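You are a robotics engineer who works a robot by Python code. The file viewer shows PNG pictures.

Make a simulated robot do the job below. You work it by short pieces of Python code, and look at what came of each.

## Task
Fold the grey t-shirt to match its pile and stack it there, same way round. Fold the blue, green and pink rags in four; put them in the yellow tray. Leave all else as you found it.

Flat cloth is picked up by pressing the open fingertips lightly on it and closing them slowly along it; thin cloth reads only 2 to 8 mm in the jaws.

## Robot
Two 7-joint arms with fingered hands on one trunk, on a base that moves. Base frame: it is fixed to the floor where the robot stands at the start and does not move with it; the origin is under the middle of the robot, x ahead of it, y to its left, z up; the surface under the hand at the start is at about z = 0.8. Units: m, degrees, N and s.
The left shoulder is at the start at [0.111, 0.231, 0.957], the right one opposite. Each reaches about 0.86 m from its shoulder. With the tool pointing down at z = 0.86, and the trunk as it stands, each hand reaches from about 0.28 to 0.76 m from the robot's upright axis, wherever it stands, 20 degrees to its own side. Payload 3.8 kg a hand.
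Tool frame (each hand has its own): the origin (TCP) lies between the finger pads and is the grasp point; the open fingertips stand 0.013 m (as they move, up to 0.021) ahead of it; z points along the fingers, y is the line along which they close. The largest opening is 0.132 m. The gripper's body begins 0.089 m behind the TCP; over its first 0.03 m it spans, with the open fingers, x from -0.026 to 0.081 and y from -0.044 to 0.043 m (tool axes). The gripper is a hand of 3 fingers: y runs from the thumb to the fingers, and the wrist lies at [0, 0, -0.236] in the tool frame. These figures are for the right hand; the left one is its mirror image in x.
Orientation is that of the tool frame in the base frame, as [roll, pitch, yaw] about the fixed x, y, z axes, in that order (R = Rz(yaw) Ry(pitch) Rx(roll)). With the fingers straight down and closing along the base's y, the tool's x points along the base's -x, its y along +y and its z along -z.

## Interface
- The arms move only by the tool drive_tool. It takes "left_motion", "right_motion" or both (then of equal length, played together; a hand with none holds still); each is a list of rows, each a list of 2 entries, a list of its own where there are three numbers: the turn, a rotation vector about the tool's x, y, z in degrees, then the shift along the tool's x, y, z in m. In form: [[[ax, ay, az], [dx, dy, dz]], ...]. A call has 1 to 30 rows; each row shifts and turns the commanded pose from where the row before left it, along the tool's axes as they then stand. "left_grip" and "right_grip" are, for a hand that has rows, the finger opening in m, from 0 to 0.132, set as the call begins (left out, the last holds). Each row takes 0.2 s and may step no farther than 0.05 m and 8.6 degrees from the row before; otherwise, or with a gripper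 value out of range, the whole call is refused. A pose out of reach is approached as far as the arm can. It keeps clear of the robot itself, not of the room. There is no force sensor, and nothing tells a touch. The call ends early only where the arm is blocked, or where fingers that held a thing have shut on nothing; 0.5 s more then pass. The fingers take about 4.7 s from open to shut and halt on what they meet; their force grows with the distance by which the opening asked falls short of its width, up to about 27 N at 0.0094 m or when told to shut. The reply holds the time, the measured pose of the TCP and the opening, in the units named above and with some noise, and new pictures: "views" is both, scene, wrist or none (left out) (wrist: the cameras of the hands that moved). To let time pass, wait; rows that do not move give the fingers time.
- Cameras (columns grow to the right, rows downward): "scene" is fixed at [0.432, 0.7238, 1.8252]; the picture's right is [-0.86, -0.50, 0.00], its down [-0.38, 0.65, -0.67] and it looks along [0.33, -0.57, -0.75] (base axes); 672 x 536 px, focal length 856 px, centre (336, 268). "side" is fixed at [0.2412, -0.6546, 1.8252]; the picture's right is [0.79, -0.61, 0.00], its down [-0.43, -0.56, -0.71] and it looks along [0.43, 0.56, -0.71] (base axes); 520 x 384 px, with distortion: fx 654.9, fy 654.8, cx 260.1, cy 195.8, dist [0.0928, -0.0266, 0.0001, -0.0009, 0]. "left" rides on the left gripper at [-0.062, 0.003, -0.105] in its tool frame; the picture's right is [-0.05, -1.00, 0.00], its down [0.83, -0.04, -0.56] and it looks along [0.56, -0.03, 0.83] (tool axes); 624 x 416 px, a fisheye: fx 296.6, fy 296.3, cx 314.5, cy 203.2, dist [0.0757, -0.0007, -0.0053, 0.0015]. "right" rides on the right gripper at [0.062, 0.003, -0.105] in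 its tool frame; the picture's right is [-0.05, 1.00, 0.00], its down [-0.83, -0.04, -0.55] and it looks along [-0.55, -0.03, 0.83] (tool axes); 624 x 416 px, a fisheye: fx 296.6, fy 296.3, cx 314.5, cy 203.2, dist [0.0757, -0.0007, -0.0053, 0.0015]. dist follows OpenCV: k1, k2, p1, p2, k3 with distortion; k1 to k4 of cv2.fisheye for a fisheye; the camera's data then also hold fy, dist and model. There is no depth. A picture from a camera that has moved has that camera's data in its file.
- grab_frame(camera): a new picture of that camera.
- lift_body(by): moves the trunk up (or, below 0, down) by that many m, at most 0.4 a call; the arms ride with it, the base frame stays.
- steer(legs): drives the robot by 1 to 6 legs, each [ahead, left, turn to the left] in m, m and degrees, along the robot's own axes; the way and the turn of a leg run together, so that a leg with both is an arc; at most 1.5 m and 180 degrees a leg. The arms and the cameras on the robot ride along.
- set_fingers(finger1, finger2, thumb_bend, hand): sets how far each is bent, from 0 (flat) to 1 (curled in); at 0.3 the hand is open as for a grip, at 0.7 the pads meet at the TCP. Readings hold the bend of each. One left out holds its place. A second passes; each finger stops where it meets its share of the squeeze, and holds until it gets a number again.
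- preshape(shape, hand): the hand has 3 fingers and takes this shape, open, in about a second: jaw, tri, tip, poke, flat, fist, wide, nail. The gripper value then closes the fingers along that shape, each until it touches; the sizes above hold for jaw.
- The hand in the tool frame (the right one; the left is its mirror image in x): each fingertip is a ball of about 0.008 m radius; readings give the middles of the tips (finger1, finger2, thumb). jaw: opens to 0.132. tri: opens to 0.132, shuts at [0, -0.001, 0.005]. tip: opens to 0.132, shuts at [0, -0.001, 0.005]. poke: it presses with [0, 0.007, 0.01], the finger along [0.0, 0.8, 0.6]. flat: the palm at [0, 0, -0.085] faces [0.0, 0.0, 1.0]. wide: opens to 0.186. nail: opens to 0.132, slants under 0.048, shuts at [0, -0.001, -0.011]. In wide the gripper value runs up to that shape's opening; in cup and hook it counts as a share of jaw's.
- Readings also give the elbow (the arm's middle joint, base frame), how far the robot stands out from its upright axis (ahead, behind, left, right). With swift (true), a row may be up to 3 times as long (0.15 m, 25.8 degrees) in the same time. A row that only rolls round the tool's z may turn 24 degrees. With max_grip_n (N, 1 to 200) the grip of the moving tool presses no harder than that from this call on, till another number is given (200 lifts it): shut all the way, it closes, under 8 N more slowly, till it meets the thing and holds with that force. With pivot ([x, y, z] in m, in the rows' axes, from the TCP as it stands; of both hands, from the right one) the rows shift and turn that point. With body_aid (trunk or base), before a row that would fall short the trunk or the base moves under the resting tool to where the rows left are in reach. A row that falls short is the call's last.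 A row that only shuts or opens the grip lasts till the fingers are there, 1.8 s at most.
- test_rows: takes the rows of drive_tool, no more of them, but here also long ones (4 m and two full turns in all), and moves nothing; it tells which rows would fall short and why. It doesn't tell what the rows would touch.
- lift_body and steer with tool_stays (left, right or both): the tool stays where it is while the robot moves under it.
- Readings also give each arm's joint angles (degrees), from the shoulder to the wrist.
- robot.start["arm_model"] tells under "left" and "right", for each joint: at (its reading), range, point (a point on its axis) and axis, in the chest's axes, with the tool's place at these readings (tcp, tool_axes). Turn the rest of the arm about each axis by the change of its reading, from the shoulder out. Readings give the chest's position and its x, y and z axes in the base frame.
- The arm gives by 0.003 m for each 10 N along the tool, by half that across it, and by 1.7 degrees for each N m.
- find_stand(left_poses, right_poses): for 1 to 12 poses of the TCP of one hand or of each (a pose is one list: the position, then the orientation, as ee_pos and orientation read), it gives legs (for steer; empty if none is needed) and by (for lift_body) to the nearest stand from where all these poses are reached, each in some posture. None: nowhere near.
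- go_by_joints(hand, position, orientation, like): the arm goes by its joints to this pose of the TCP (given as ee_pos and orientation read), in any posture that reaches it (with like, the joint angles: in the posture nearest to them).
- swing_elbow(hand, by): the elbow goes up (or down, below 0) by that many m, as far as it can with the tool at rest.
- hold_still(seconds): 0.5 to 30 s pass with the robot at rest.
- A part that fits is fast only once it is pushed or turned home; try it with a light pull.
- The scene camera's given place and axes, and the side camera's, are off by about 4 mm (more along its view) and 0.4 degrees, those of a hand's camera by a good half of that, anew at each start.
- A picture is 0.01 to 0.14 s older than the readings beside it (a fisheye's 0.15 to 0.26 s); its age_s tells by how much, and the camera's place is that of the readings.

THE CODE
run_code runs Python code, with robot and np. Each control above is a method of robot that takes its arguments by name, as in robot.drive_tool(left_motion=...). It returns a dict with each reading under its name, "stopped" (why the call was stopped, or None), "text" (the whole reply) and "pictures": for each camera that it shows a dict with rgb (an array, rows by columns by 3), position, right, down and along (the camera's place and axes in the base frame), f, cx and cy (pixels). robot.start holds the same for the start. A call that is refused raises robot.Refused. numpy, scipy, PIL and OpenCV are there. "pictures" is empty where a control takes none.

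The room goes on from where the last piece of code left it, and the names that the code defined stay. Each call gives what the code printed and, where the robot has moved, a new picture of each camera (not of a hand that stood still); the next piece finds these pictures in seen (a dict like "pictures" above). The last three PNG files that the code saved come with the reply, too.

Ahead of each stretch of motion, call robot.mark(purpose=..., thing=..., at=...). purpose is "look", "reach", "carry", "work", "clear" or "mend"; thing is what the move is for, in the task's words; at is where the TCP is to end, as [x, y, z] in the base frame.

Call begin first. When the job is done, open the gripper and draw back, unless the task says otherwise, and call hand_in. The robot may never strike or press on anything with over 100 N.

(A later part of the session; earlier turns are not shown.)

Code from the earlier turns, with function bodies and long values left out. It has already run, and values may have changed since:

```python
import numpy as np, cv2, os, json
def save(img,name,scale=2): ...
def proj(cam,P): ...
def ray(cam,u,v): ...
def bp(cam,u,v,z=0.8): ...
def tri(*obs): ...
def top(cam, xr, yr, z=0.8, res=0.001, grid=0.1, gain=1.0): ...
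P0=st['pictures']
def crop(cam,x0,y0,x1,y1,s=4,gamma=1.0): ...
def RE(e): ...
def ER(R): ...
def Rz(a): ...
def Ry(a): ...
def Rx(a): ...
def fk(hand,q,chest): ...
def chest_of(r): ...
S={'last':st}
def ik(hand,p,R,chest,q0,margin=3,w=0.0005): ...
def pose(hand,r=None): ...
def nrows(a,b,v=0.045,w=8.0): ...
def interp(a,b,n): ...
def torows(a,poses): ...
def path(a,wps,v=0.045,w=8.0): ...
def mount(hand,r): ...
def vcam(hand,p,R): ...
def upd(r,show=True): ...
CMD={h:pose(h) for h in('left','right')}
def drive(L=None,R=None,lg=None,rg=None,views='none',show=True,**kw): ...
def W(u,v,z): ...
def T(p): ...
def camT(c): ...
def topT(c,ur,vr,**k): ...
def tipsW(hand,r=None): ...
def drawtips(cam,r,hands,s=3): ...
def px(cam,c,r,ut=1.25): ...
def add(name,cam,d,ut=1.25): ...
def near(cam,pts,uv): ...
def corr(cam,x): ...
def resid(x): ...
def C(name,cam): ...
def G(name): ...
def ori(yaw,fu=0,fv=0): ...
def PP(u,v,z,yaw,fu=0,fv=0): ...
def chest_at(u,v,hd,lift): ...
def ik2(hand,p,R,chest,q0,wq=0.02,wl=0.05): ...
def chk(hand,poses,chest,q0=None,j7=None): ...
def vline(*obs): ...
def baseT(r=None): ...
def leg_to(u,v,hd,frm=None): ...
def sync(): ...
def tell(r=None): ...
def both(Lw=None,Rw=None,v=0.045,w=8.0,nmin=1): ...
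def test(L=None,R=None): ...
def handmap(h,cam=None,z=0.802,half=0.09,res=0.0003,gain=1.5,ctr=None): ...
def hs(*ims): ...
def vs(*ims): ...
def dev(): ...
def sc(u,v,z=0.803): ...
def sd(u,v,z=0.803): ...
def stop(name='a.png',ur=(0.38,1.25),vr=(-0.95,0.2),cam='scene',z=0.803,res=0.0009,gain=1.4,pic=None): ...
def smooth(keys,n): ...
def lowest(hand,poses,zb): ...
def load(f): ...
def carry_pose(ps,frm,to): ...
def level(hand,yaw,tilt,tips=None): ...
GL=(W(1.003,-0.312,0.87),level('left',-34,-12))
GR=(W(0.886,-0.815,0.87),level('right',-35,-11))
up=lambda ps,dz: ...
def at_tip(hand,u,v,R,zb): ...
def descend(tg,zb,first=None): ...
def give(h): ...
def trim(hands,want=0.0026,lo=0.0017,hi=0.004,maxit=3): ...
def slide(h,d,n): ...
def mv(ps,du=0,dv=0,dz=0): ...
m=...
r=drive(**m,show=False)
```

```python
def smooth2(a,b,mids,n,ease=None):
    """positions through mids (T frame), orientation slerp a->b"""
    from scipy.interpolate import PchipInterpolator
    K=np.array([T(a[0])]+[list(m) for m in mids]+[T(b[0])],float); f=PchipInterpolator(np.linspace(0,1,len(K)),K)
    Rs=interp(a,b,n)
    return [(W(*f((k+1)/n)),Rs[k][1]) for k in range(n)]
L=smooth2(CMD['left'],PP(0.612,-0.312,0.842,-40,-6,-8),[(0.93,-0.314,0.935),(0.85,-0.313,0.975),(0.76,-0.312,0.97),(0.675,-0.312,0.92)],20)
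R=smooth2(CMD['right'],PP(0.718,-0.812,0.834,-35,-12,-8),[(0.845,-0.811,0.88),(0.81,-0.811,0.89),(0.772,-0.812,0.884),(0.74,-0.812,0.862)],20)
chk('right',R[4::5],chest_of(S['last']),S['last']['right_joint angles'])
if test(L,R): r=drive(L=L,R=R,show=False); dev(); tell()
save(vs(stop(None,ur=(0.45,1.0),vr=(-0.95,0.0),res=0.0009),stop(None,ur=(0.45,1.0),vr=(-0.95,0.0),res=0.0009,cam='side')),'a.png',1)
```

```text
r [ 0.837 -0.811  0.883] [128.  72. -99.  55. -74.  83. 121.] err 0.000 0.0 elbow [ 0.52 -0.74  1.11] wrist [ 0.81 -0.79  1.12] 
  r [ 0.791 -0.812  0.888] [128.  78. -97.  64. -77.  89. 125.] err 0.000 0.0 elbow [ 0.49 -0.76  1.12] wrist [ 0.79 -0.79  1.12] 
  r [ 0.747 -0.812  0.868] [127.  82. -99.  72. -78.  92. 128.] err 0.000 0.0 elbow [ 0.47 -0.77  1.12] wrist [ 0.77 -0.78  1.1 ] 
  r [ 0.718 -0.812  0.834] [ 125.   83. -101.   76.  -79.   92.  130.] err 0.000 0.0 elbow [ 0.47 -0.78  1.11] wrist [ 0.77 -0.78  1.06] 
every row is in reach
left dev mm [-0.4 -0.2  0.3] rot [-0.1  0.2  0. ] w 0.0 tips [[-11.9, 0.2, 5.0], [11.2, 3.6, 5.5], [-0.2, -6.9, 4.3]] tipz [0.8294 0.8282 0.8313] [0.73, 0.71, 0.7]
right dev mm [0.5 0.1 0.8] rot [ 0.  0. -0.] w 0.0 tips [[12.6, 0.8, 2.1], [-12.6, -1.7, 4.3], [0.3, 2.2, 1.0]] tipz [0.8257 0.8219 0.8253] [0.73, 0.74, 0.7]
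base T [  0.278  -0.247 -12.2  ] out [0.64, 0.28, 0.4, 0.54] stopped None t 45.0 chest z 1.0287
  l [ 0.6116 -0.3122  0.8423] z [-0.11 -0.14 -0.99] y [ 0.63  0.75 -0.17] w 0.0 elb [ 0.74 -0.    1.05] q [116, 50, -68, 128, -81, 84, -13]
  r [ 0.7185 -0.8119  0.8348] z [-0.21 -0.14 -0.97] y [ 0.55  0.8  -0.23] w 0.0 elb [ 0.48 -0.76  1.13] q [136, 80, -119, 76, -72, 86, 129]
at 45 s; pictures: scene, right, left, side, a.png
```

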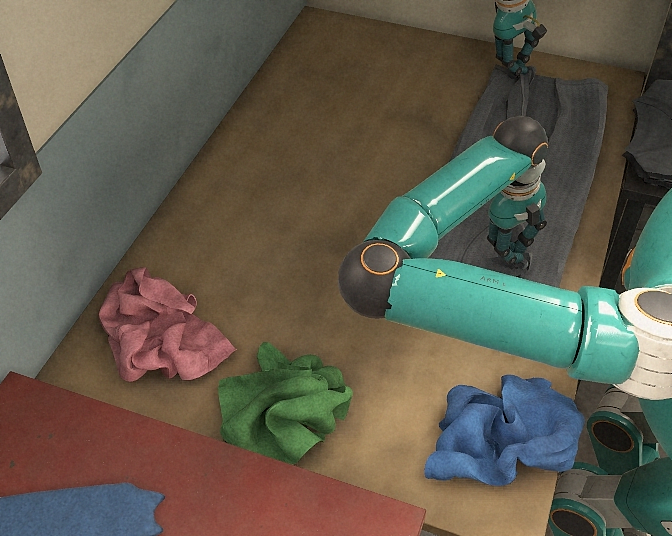

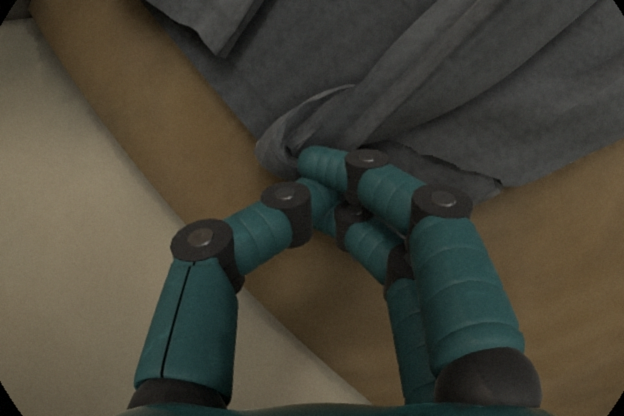

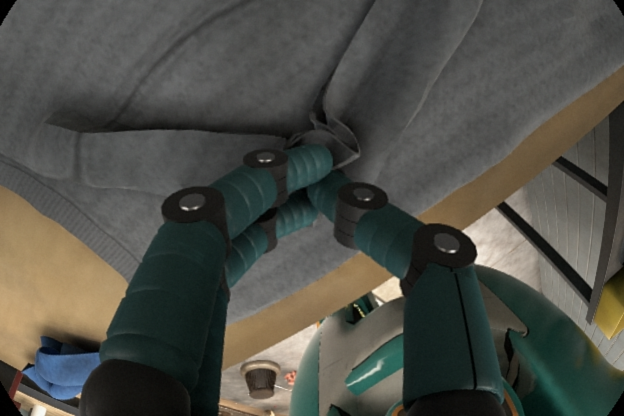

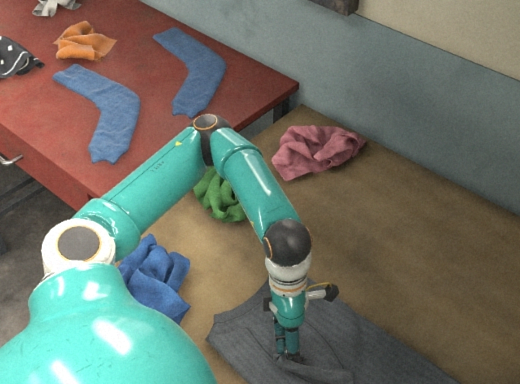

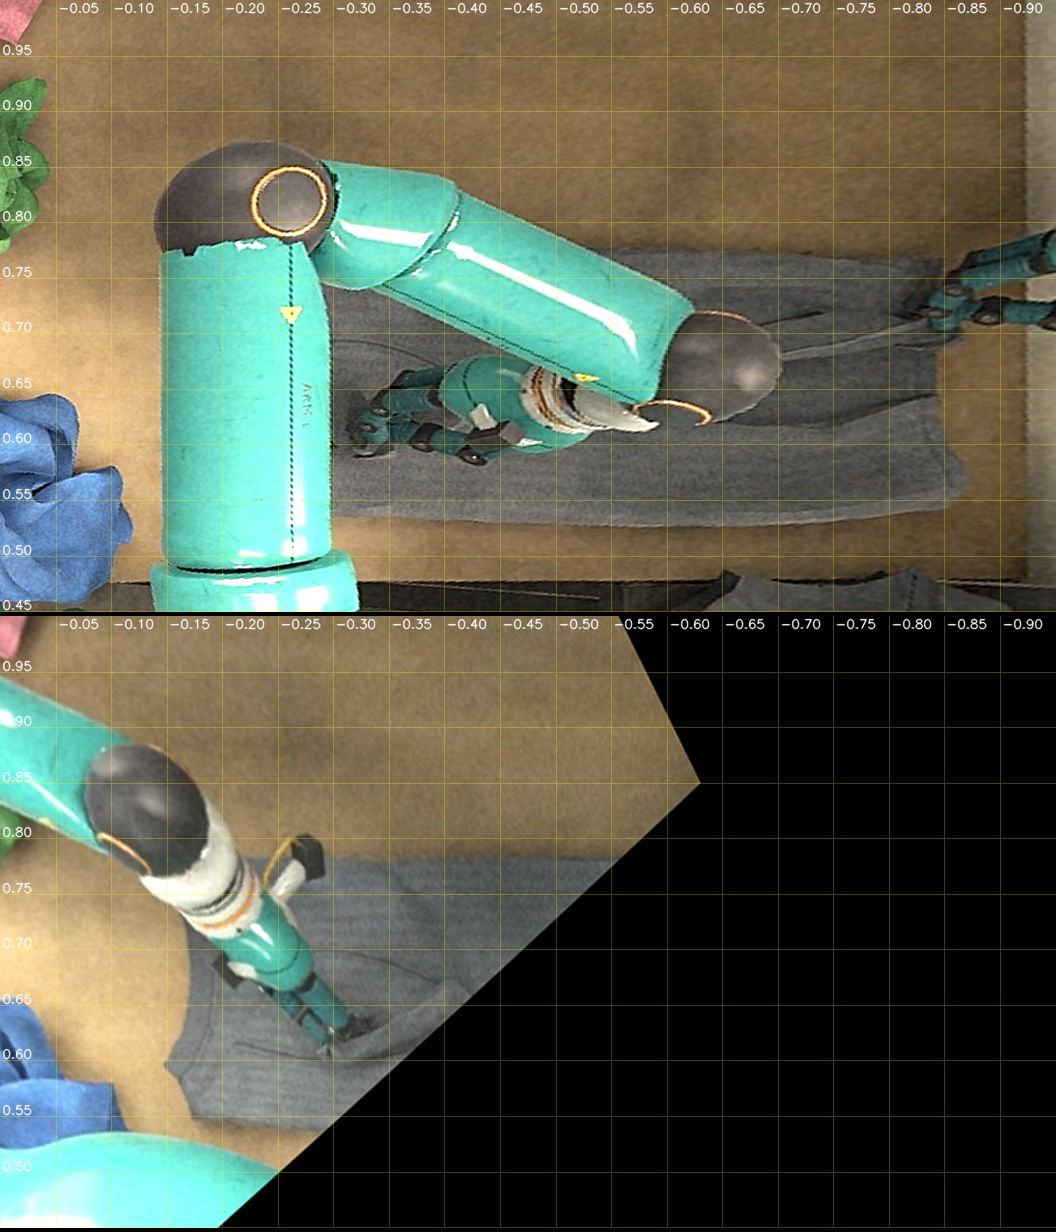

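```python
robot.mark(purpose='mend',thing='grey t-shirt (move the far fold 3 cm out)',at=W(0.67,-0.31,0.842).round(3).tolist())
L=smooth2(CMD['left'],PP(0.825,-0.312,0.945,-40,-6,-4),[(0.67,-0.312,0.915),(0.75,-0.312,0.955)],10)
R=smooth2(CMD['right'],PP(0.825,-0.812,0.862,-35,-12,-8),[(0.745,-0.812,0.862),(0.785,-0.812,0.872)],10)
if test(L,R): r=drive(L=L,R=R,show=False); dev(); tell()
save(vs(stop(None,ur=(0.45,1.0),vr=(-0.95,0.0),res=0.0009),stop(None,ur=(0.45,1.0),vr=(-0.95,0.0),res=0.0009,cam='side')),'a.png',1)
```

```text
every row is in reach
left dev mm [ 0.1 -0.4  0.1] rot [-0.  -0.   0.1] w 0.0 tips [[-11.9, 0.2, 5.0], [11.2, 3.6, 5.5], [-0.2, -6.9, 4.3]] tipz [0.9317 0.9316 0.9337] [0.73, 0.71, 0.7]
right dev mm [-0.1 -0.2  0.3] rot [-0.1  0.2 -0.1] w 0.0 tips [[12.6, 0.8, 2.1], [-12.6, -1.7, 4.3], [0.3, 2.2, 1.0]] tipz [0.8533 0.8493 0.8529] [0.73, 0.74, 0.7]
base T [  0.278  -0.247 -12.2  ] out [0.74, 0.28, 0.38, 0.48] stopped None t 47.5 chest z 1.0291
  l [ 0.8251 -0.3124  0.9451] z [-0.1  -0.07 -0.99] y [ 0.64  0.76 -0.12] w 0.0 elb [ 0.74 -0.03  1.1 ] q [125, 47, -65, 79, -76, 103, -55]
  r [ 0.8249 -0.8122  0.8623] z [-0.21 -0.14 -0.97] y [ 0.55  0.8  -0.23] w 0.0 elb [ 0.6  -0.66  1.08] q [125, 51, -113, 20, -66, 98, 106]
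at 48 s; pictures: scene, right, left, side, a.png
```

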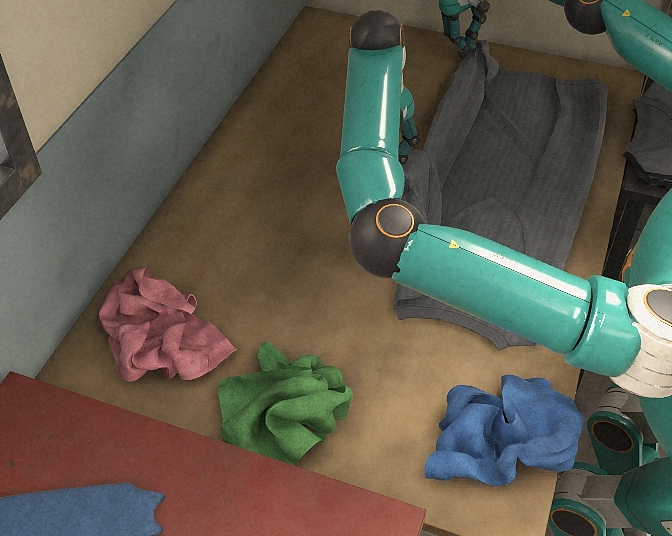

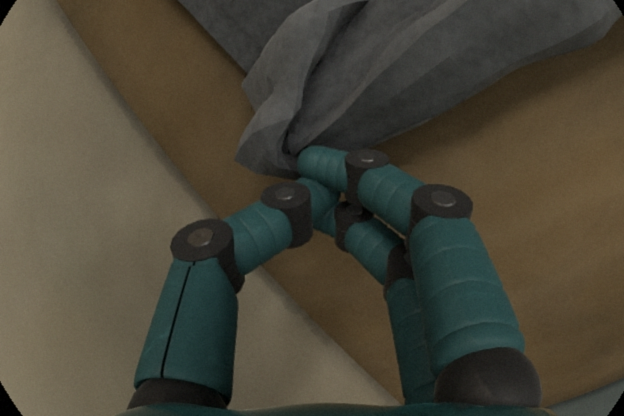

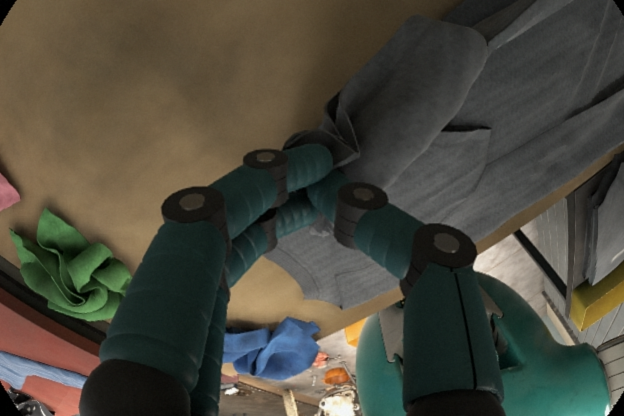

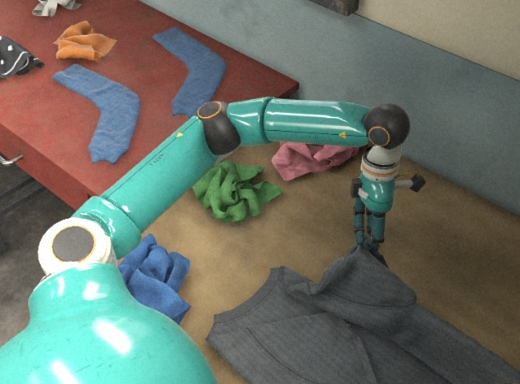

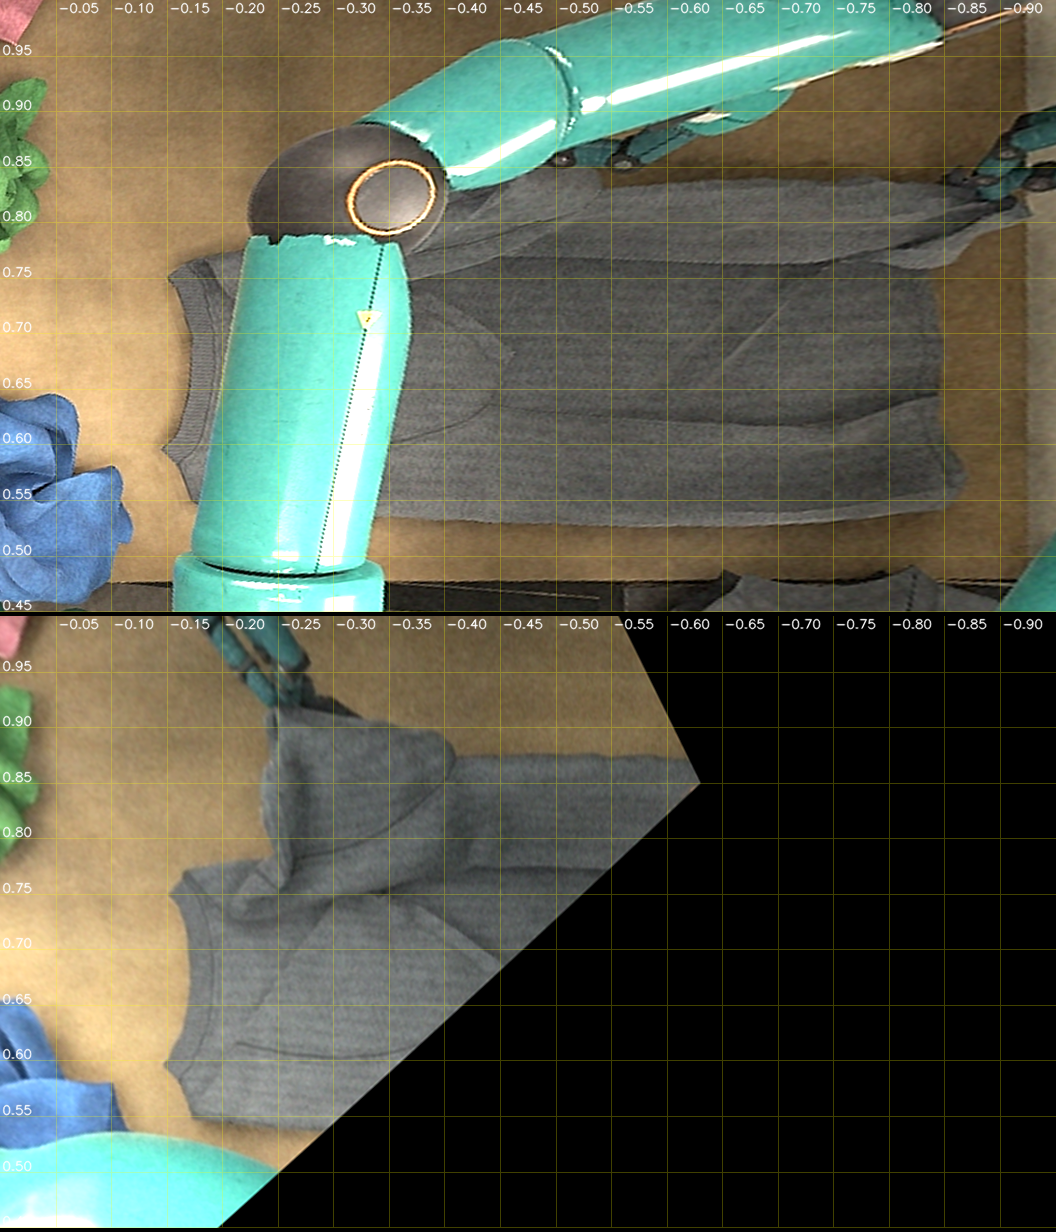

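```python
L=smooth2(CMD['left'],PP(0.965,-0.312,0.925,-36,10,-5),[(0.835,-0.312,1.0),(0.87,-0.312,1.005),(0.925,-0.312,0.965)],12)
R=smooth2(CMD['right'],PP(0.885,-0.812,0.868,-35,12,-6),[(0.83,-0.812,0.895),(0.845,-0.812,0.90),(0.868,-0.812,0.885)],12)
if test(L,R): r=drive(L=L,R=R,show=False); dev(); tell()
save(vs(stop(None,ur=(0.45,1.05),vr=(-0.95,0.0),res=0.0009),stop(None,ur=(0.45,1.05),vr=(-0.95,0.0),res=0.0009,cam='side')),'a.png',1)
```

```text
every row is in reach
left dev mm [-0.1 -0.1  0.3] rot [0.1 0.  0. ] w 0.0 tips [[-11.9, 0.2, 5.0], [11.2, 3.6, 5.5], [-0.2, -6.9, 4.3]] tipz [0.9147 0.9099 0.9129] [0.73, 0.71, 0.7]
right dev mm [ 0.7 -0.1  0.6] rot [-0.1  0.2  0.3] w 0.0 tips [[12.0, 1.3, 3.5], [-12.6, -1.7, 4.3], [0.3, 2.2, 1.0]] tipz [0.8545 0.8592 0.8596] [0.73, 0.74, 0.7]
base T [  0.278  -0.247 -12.2  ] out [0.74, 0.28, 0.34, 0.49] stopped None t 51.0 chest z 1.0277
  l [ 0.9649 -0.3121  0.9253] z [ 0.17 -0.09 -0.98] y [0.59 0.81 0.03] w 0.0 elb [ 0.74 -0.06  1.1 ] q [128, 42, -75, 57, -88, 90, -70]
  r [ 0.8857 -0.8121  0.8686] z [ 0.21 -0.1  -0.97] y [0.57 0.82 0.04] w 0.0 elb [ 0.55 -0.72  1.12] q [130, 66, -112, 47, -65, 71, 118]
at 51 s; pictures: scene, right, left, side, a.png
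```

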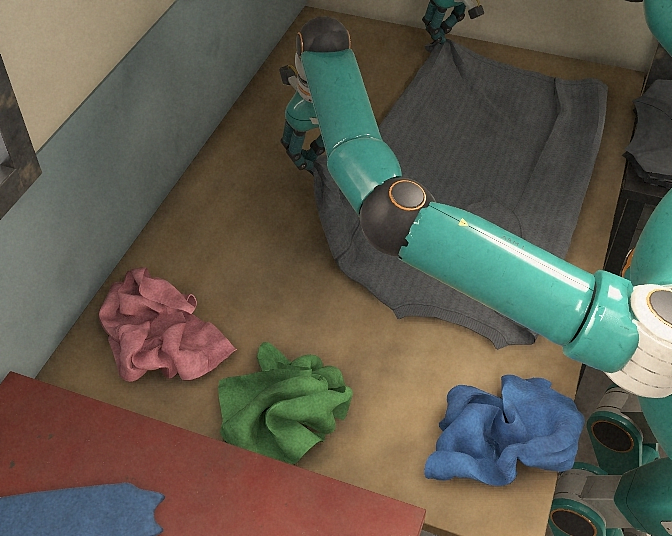

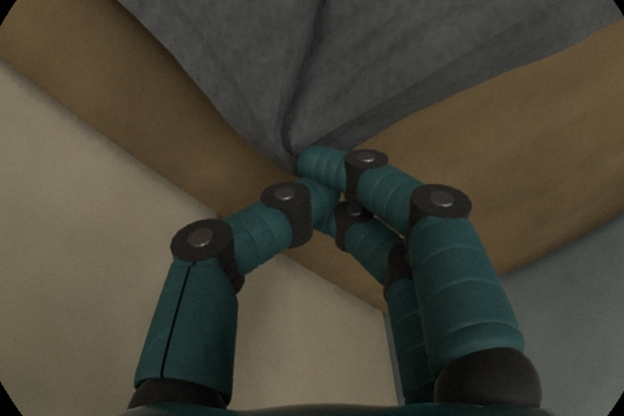

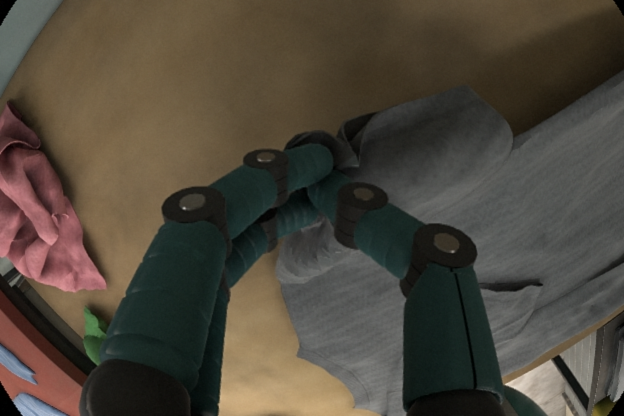

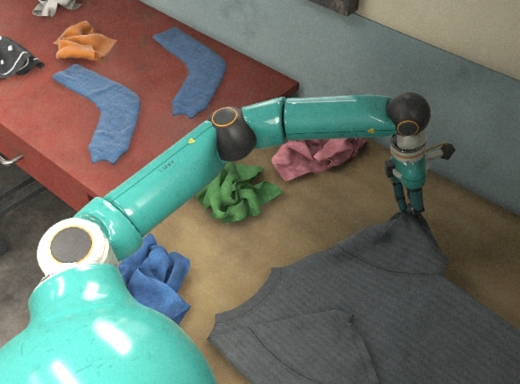

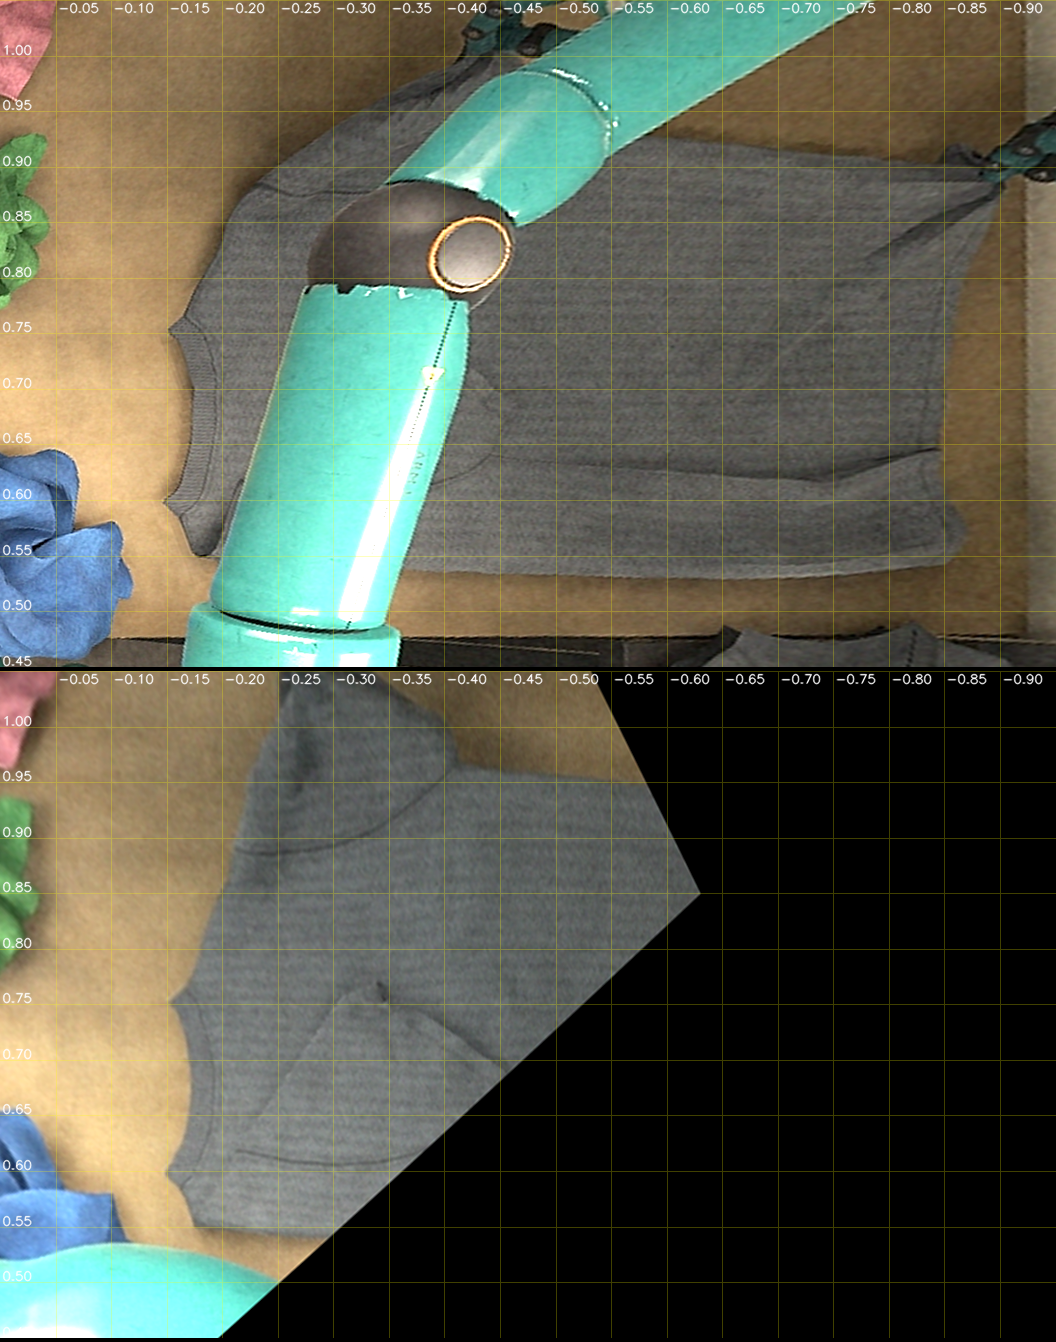

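```python
robot.mark(purpose='work',thing='grey t-shirt (fold the far side in)',at=W(0.675,-0.312,0.845).round(3).tolist())
L=smooth2(CMD['left'],PP(0.69,-0.312,0.862,-40,-12,-6),[(0.89,-0.312,0.93),(0.81,-0.312,0.922),(0.74,-0.312,0.895)],14)
R=smooth2(CMD['right'],PP(0.775,-0.812,0.842,-35,-18,-12),[(0.855,-0.812,0.872),(0.825,-0.812,0.867),(0.797,-0.812,0.856)],14)
if test(L,R): r=drive(L=L,R=R,show=False); dev(); tell()
save(vs(stop(None,ur=(0.45,1.0),vr=(-0.95,0.0),res=0.0009),stop(None,ur=(0.45,1.0),vr=(-0.95,0.0),res=0.0009,cam='side')),'a.png',1)
```

```text
every row is in reach
left dev mm [-0.7  0.1  0.1] rot [-0.3  0.1  0. ] w 0.0 tips [[-11.9, 0.2, 5.0], [11.2, 3.6, 5.5], [-0.2, -6.9, 4.3]] tipz [0.8481 0.8491 0.8513] [0.73, 0.71, 0.7]
right dev mm [ 0.6 -0.1  0.8] rot [0.1 0.1 0.2] w 0.0 tips [[12.0, 1.3, 3.5], [-12.6, -1.7, 4.3], [0.3, 2.2, 1.0]] tipz [0.8327 0.8297 0.8332] [0.73, 0.74, 0.7]
base T [  0.278  -0.247 -12.2  ] out [0.72, 0.28, 0.41, 0.49] stopped None t 54.5 chest z 1.0278
  l [ 0.6893 -0.3119  0.8621] z [-0.21 -0.1  -0.97] y [ 0.62  0.76 -0.21] w 0.0 elb [0.74 0.01 1.07] q [119, 53, -70, 110, -71, 87, -34]
  r [ 0.7756 -0.8121  0.8428] z [-0.31 -0.2  -0.93] y [ 0.52  0.78 -0.35] w 0.0 elb [ 0.56 -0.71  1.11] q [130, 62, -120, 49, -68, 94, 120]
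at 55 s; pictures: scene, right, left, side, a.png
```

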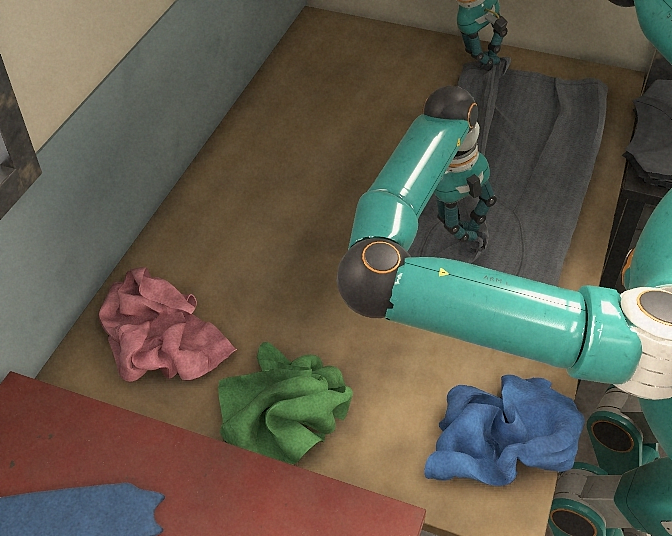

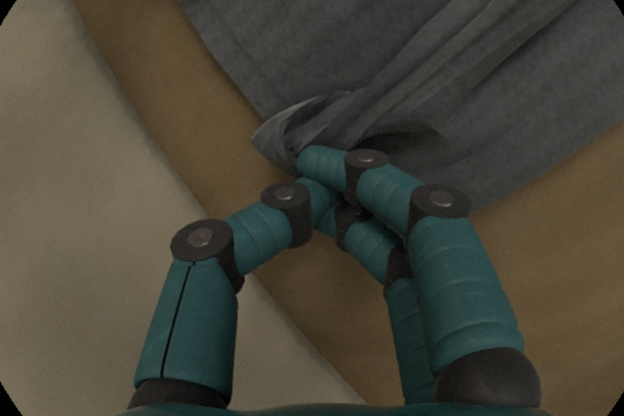

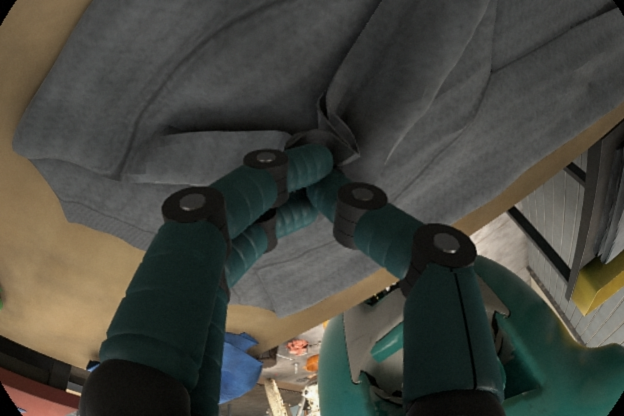

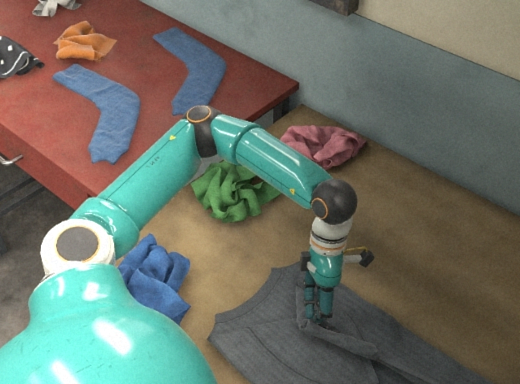

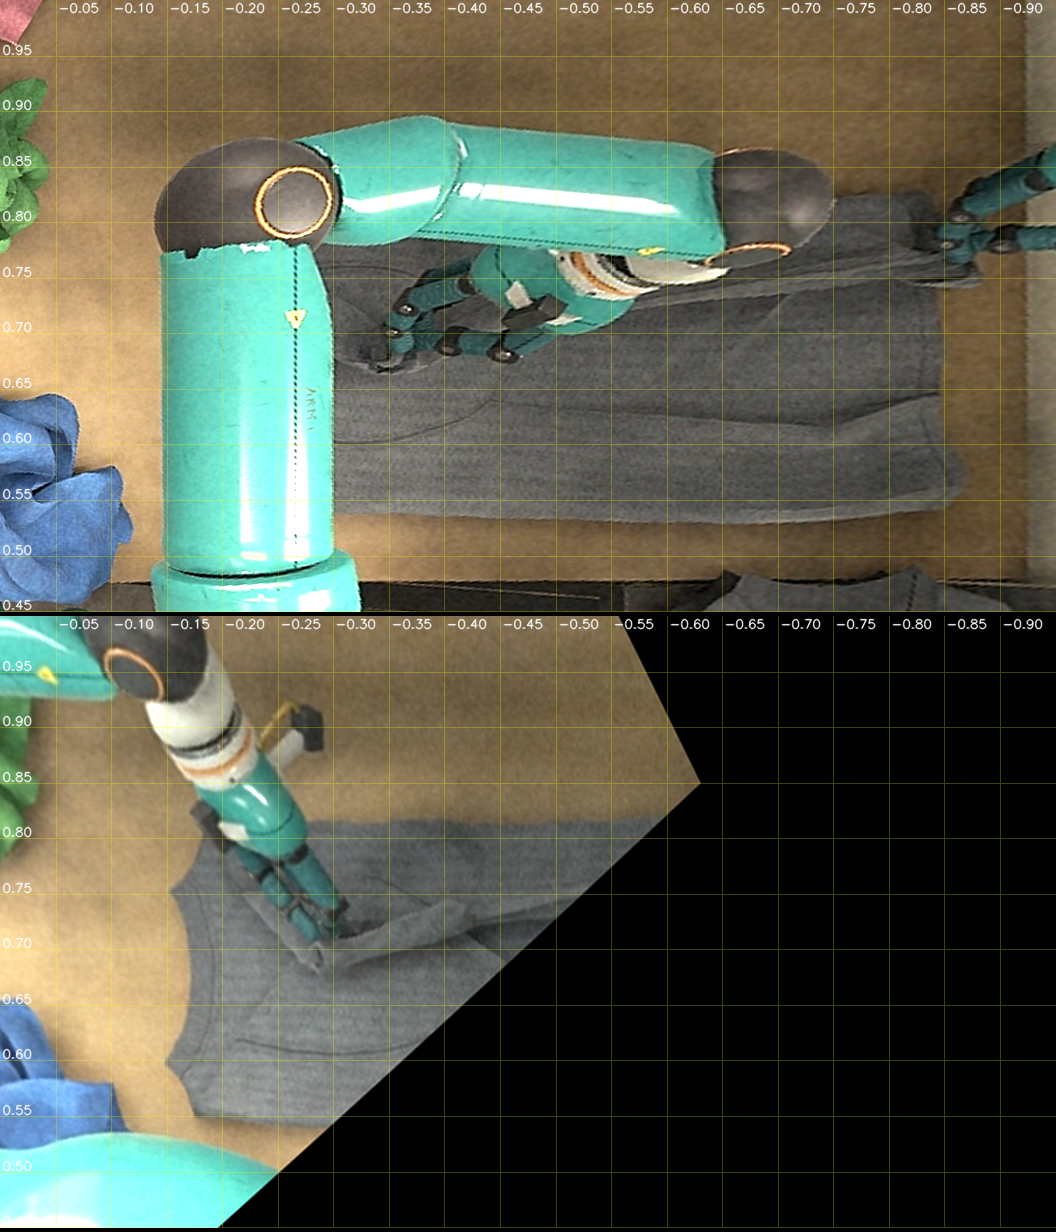

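```python
m=both([PP(0.683,-0.312,0.843,-40,-14,-6)],[PP(0.745,-0.812,0.834,-35,-20,-10)],v=0.008)
r=drive(**m,show=False)
print(sc(*proj(C('scene',P0['scene']),W(0.8,-0.8,0.803))))
save(stop(None,ur=(0.45,0.9),vr=(-0.95,0.0),res=0.0009),'a.png',1)
robot.mark(purpose='clear',thing='grey t-shirt (far flap)',at=W(0.60,-0.312,0.84).round(3).tolist())
r=drive(L=[CMD['left']],R=[CMD['right']],lg=0.035,rg=0.035,show=False); dev(); tell()
p=robot.grab_frame(camera='scene')['pictures']['scene']
save(hs(crop(p,400,170,560,300,4.5,0.7),crop(p,440,20,600,150,4.5,0.7)),'c.png',1)
```

```text
[ 0.8   -0.8    0.803]
left dev mm [-0.1 -0.2  0.3] rot [-0.1 -0.2 -0.2] w 0.0352 tips [[-11.6, 26.2, 5.0], [11.8, 25.9, 5.8], [0.5, -27.3, 4.4]] tipz [0.8231 0.825  0.8374] [0.59, 0.59, 0.59]
right dev mm [ 0.3 -0.4  0.1] rot [0.1 0.1 0.1] w 0.0343 tips [[12.0, 24.8, 4.9], [-11.9, 24.2, 4.5], [-0.5, -25.3, 3.2]] tipz [0.8154 0.8116 0.8316] [0.6, 0.6, 0.59]
base T [  0.278  -0.247 -12.2  ] out [0.7, 0.28, 0.41, 0.51] stopped None t 57.0 chest z 1.0278
  l [ 0.6829 -0.3122  0.8433] z [-0.24 -0.1  -0.97] y [ 0.61  0.76 -0.23] w 0.0352 elb [0.74 0.01 1.06] q [116, 52, -70, 110, -72, 85, -34]
  r [ 0.7453 -0.8124  0.8341] z [-0.34 -0.17 -0.92] y [ 0.52  0.79 -0.34] w 0.0343 elb [ 0.54 -0.73  1.12] q [131, 68, -120, 58, -68, 94, 122]
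at 57 s; pictures: scene, right, left, side, a.png, c.png
```

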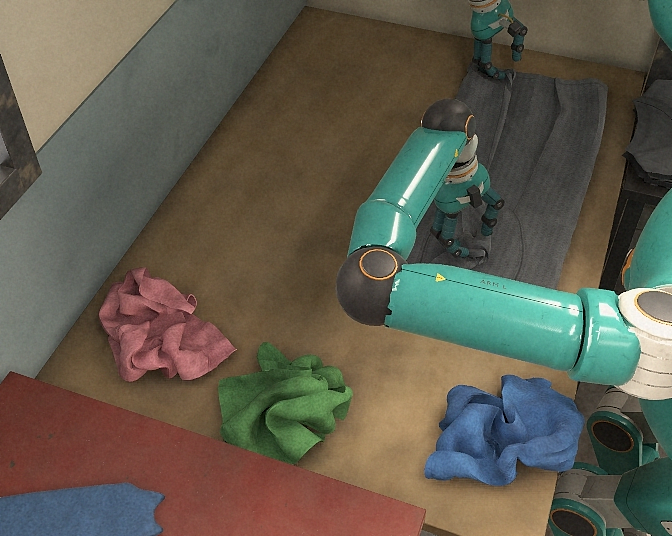

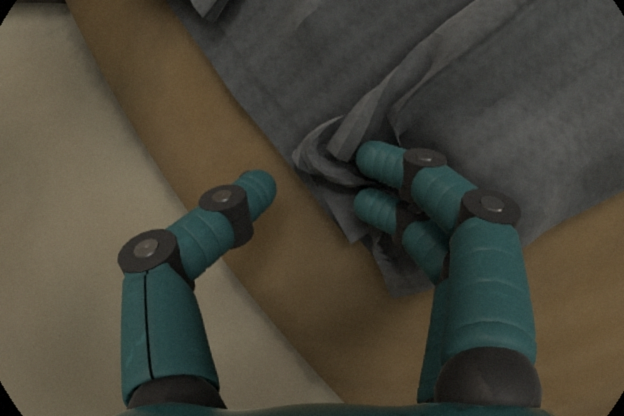

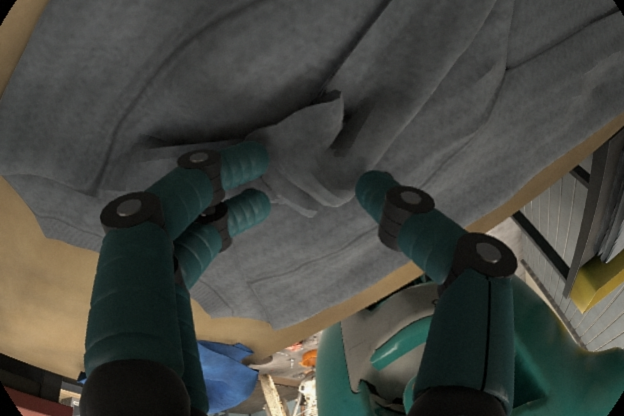

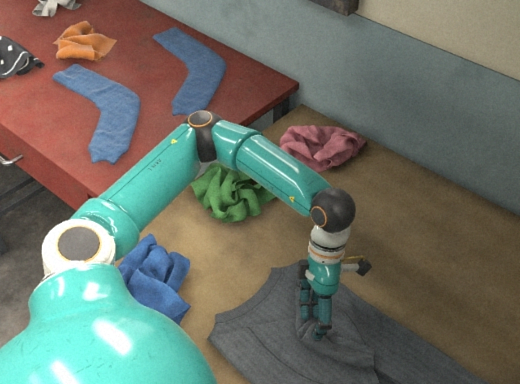

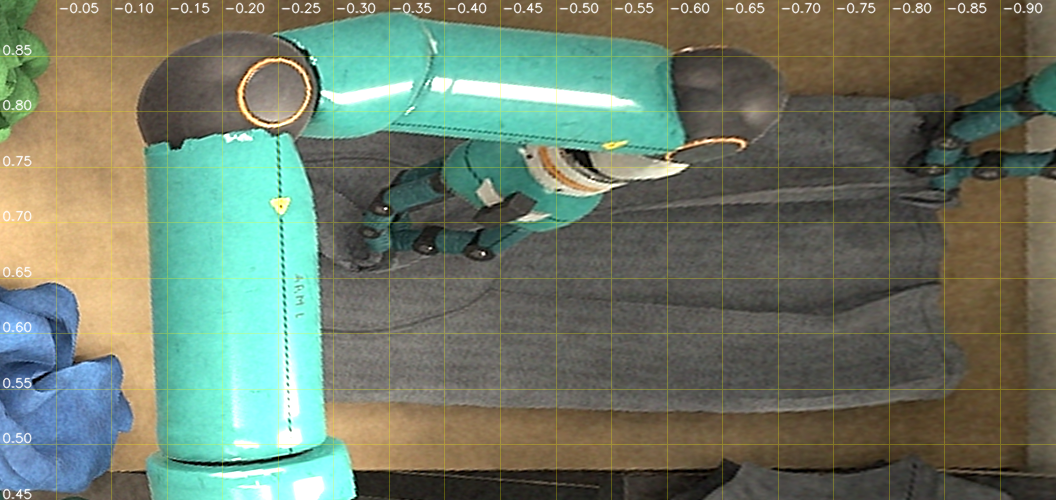

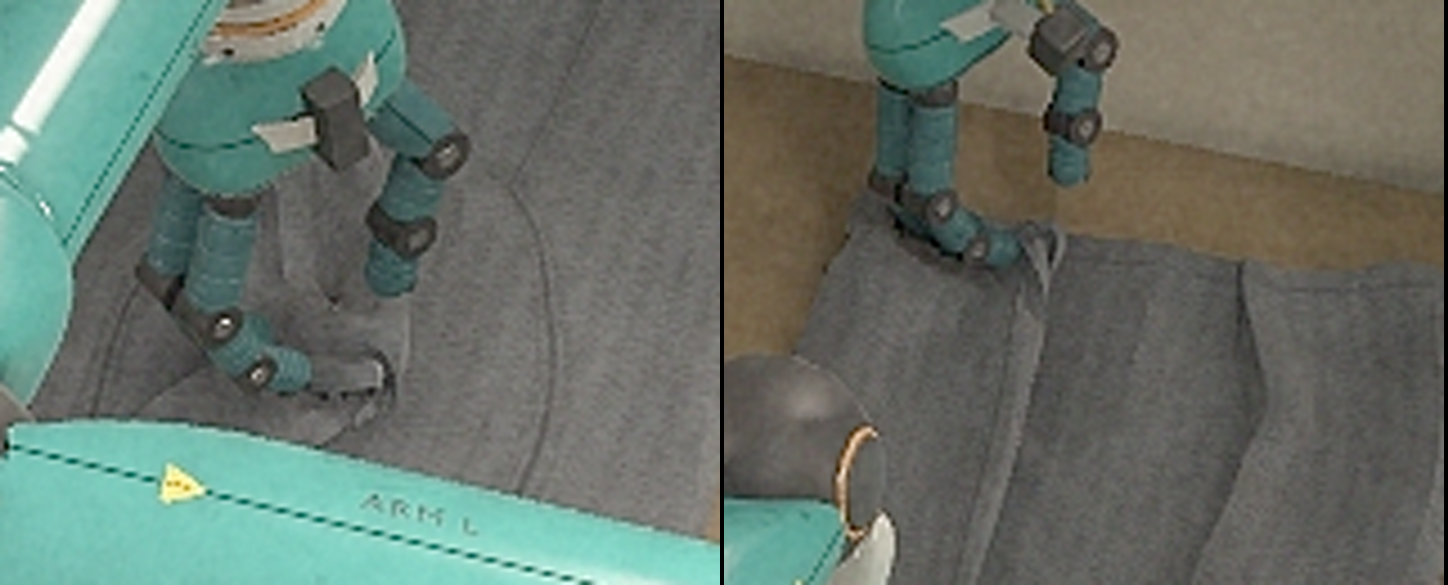

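```python
save(hs(handmap('left',z=0.818,half=0.12,res=0.0004,gain=2),handmap('right',z=0.815,half=0.12,res=0.0004,gain=2)),'a.png',1)
```

```text
at 57 s; pictures: a.png
```

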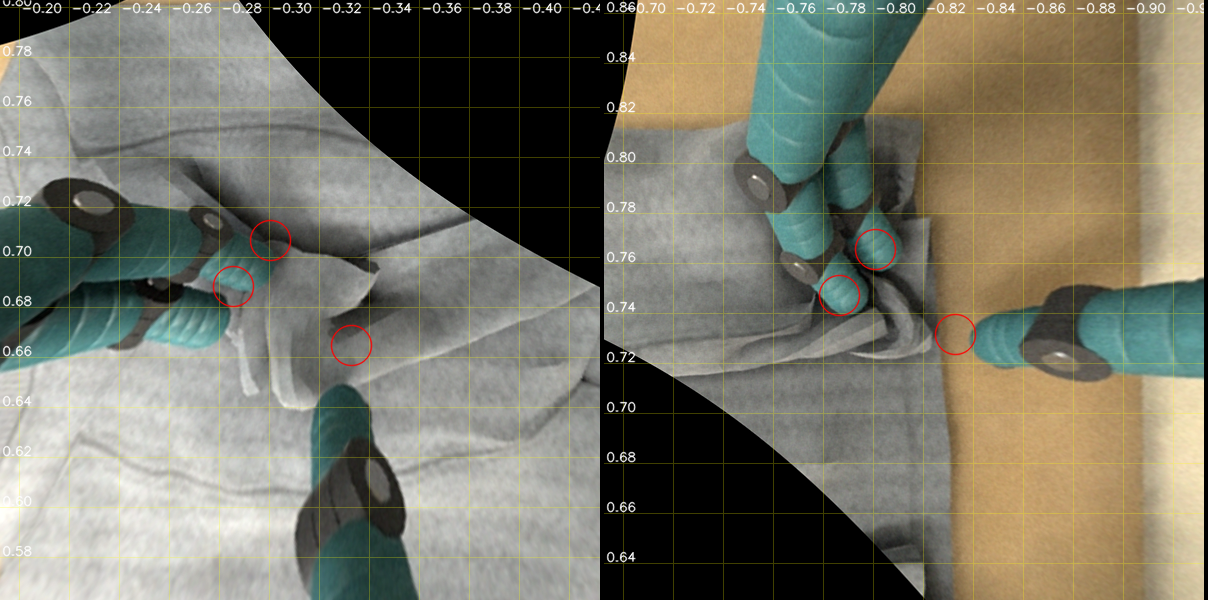

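```python
def via(a,pts,n):
    from scipy.interpolate import PchipInterpolator
    K=np.array([T(a[0])]+[list(p) for p in pts],float); f=PchipInterpolator(np.linspace(0,1,len(K)),K)
    return [(W(*f((k+1)/n)),a[1]) for k in range(n)]
L=via(CMD['left'],[(0.712,-0.335,0.843),(0.712,-0.341,0.832),(0.675,-0.340,0.831),(0.625,-0.338,0.833),(0.578,-0.335,0.838)],12)
R=via(CMD['right'],[(0.738,-0.811,0.834),(0.72,-0.81,0.834),(0.70,-0.809,0.835),(0.68,-0.808,0.836),(0.66,-0.808,0.839)],12)
if test(L,R): r=drive(L=L,R=R,show=False); dev(); tell()
save(vs(stop(None,ur=(0.45,0.9),vr=(-0.95,0.0),res=0.0009),stop(None,ur=(0.45,0.9),vr=(-0.95,0.0),res=0.0009,cam='side')),'a.png',1)
```

```text
every row is in reach
left dev mm [-0.4 -0.4  0.5] rot [ 0.   0.1 -0. ] w 0.0352 tips [[-11.6, 26.2, 5.0], [11.8, 25.9, 5.8], [0.5, -27.3, 4.4]] tipz [0.8181 0.8202 0.8327] [0.59, 0.59, 0.59]
right dev mm [0.  0.2 0.5] rot [ 0.1 -0.1  0.2] w 0.0348 tips [[12.0, 24.8, 4.9], [-11.9, 24.8, 5.3], [-0.5, -25.3, 3.2]] tipz [0.8208 0.8161 0.837 ] [0.59, 0.6, 0.59]
base T [  0.278  -0.247 -12.2  ] out [0.62, 0.28, 0.37, 0.55] stopped None t 60.2 chest z 1.0269
  l [ 0.5776 -0.3354  0.8385] z [-0.24 -0.1  -0.96] y [ 0.61  0.75 -0.24] w 0.0352 elb [ 0.75 -0.03  1.06] q [120, 45, -72, 124, -74, 78, -14]
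  r [ 0.66   -0.8078  0.8395] z [-0.34 -0.17 -0.92] y [ 0.52  0.79 -0.34] w 0.0348 elb [ 0.45 -0.77  1.14] q [141, 84, -124, 85, -74, 92, 133]
at 60 s; pictures: scene, right, left, side, a.png
```

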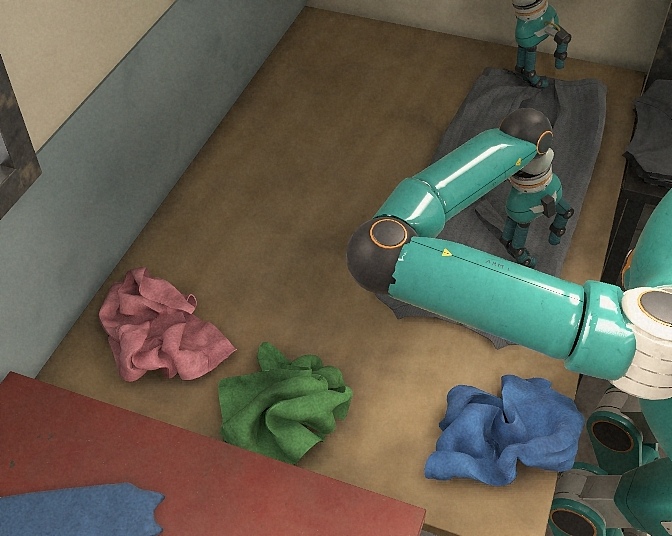

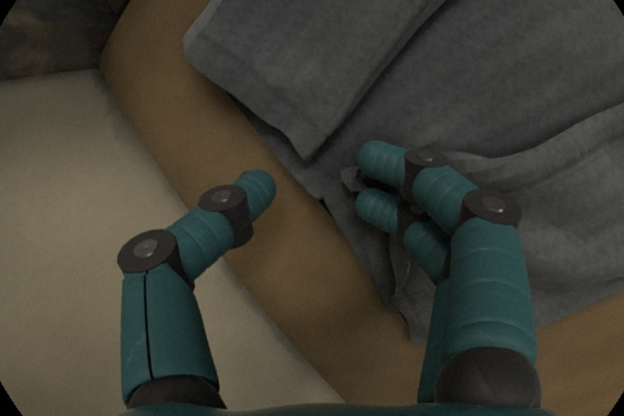

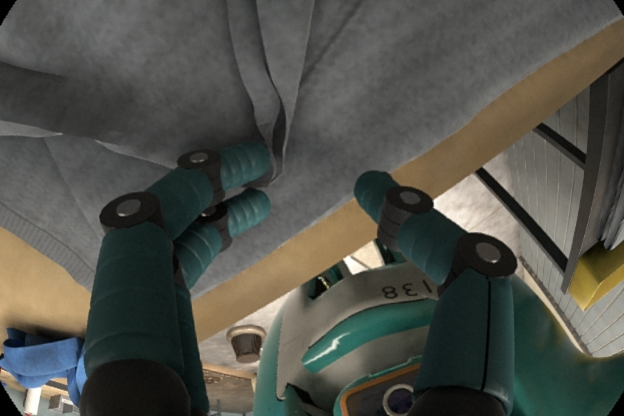

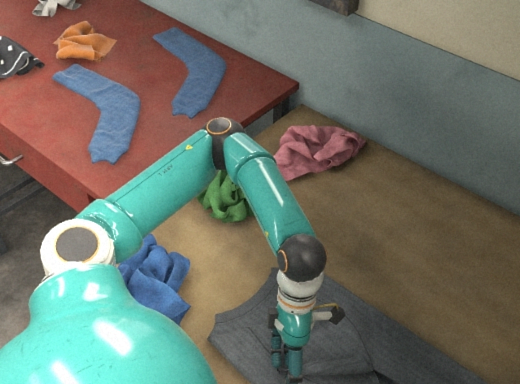

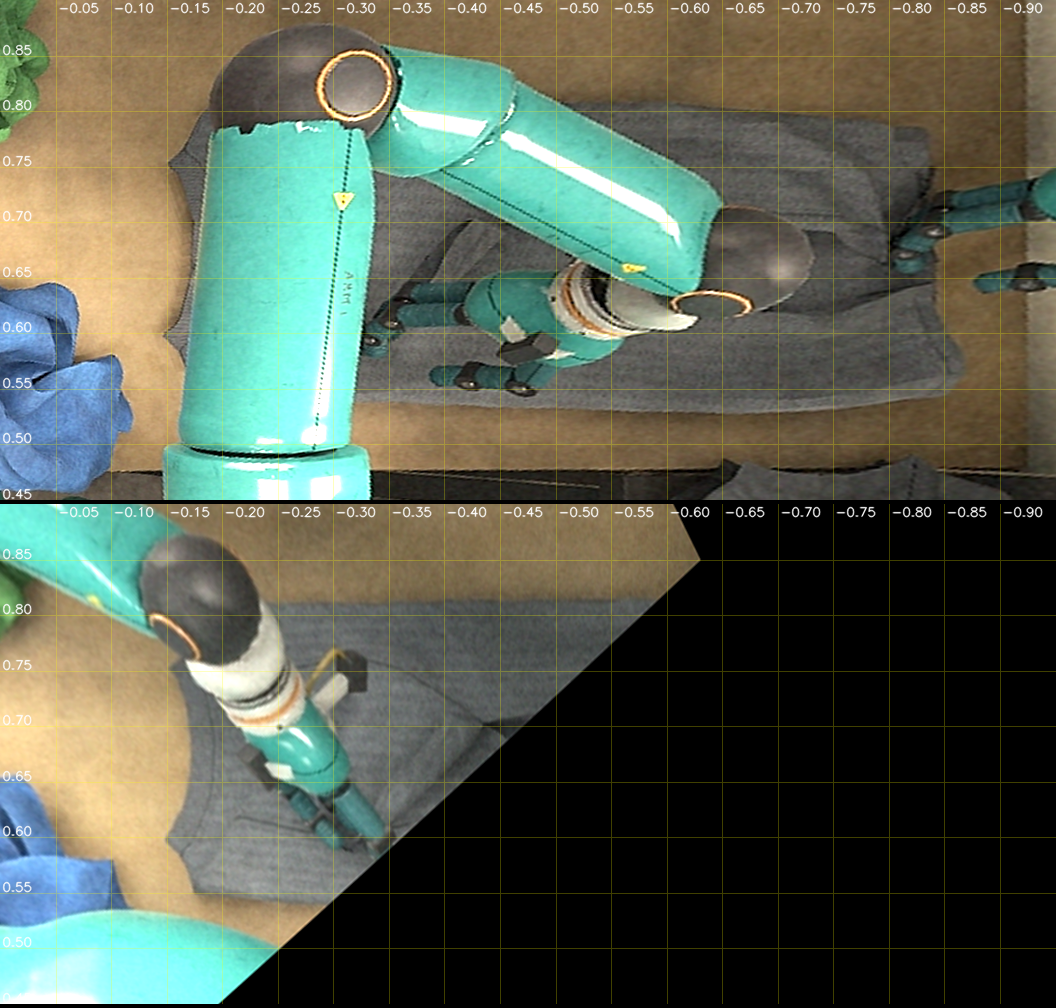

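```python
L=[mv(CMD['left'],-0.006,0,0.012),mv(CMD['left'],-0.008,0,0.04)]; L+=interp(L[-1],PP(0.62,-0.43,0.95,-50,0,-12),4)
R=[mv(CMD['right'],-0.003,0,0.012),mv(CMD['right'],-0.003,0,0.04)]; R+=interp(R[-1],PP(0.72,-0.80,0.94,-35,0,-8),4)
if test(L,R): r=drive(L=L,R=R,show=False); tell()
save(vs(stop(None,ur=(0.45,0.9),vr=(-0.95,0.0),res=0.0008),stop(None,ur=(0.45,0.9),vr=(-0.95,0.0),res=0.0008,cam='side')),'a.png',1)
save(vs(stop(None,ur=(0.45,0.9),vr=(-0.95,0.0),res=0.0008,cam='left',z=0.81,gain=1.8),stop(None,ur=(0.45,0.9),vr=(-0.95,0.0),res=0.0008,cam='right',z=0.81,gain=1.8)),'b.png',1)
```

```text
every row is in reach
base T [  0.278  -0.247 -12.2  ] out [0.59, 0.28, 0.31, 0.56] stopped None t 62.0 chest z 1.0268
  l [ 0.6195 -0.4302  0.9502] z [-0.   -0.21 -0.98] y [ 0.77  0.63 -0.13] w 0.0352 elb [ 0.73 -0.11  1.13] q [135, 35, -66, 106, -76, 87, -24]
  r [ 0.7205 -0.7998  0.9411] z [-0.   -0.14 -0.99] y [ 0.58  0.81 -0.11] w 0.0348 elb [ 0.42 -0.78  1.16] q [150, 90, -115, 84, -75, 91, 132]
at 62 s; pictures: scene, right, left, side, a.png, b.png
```

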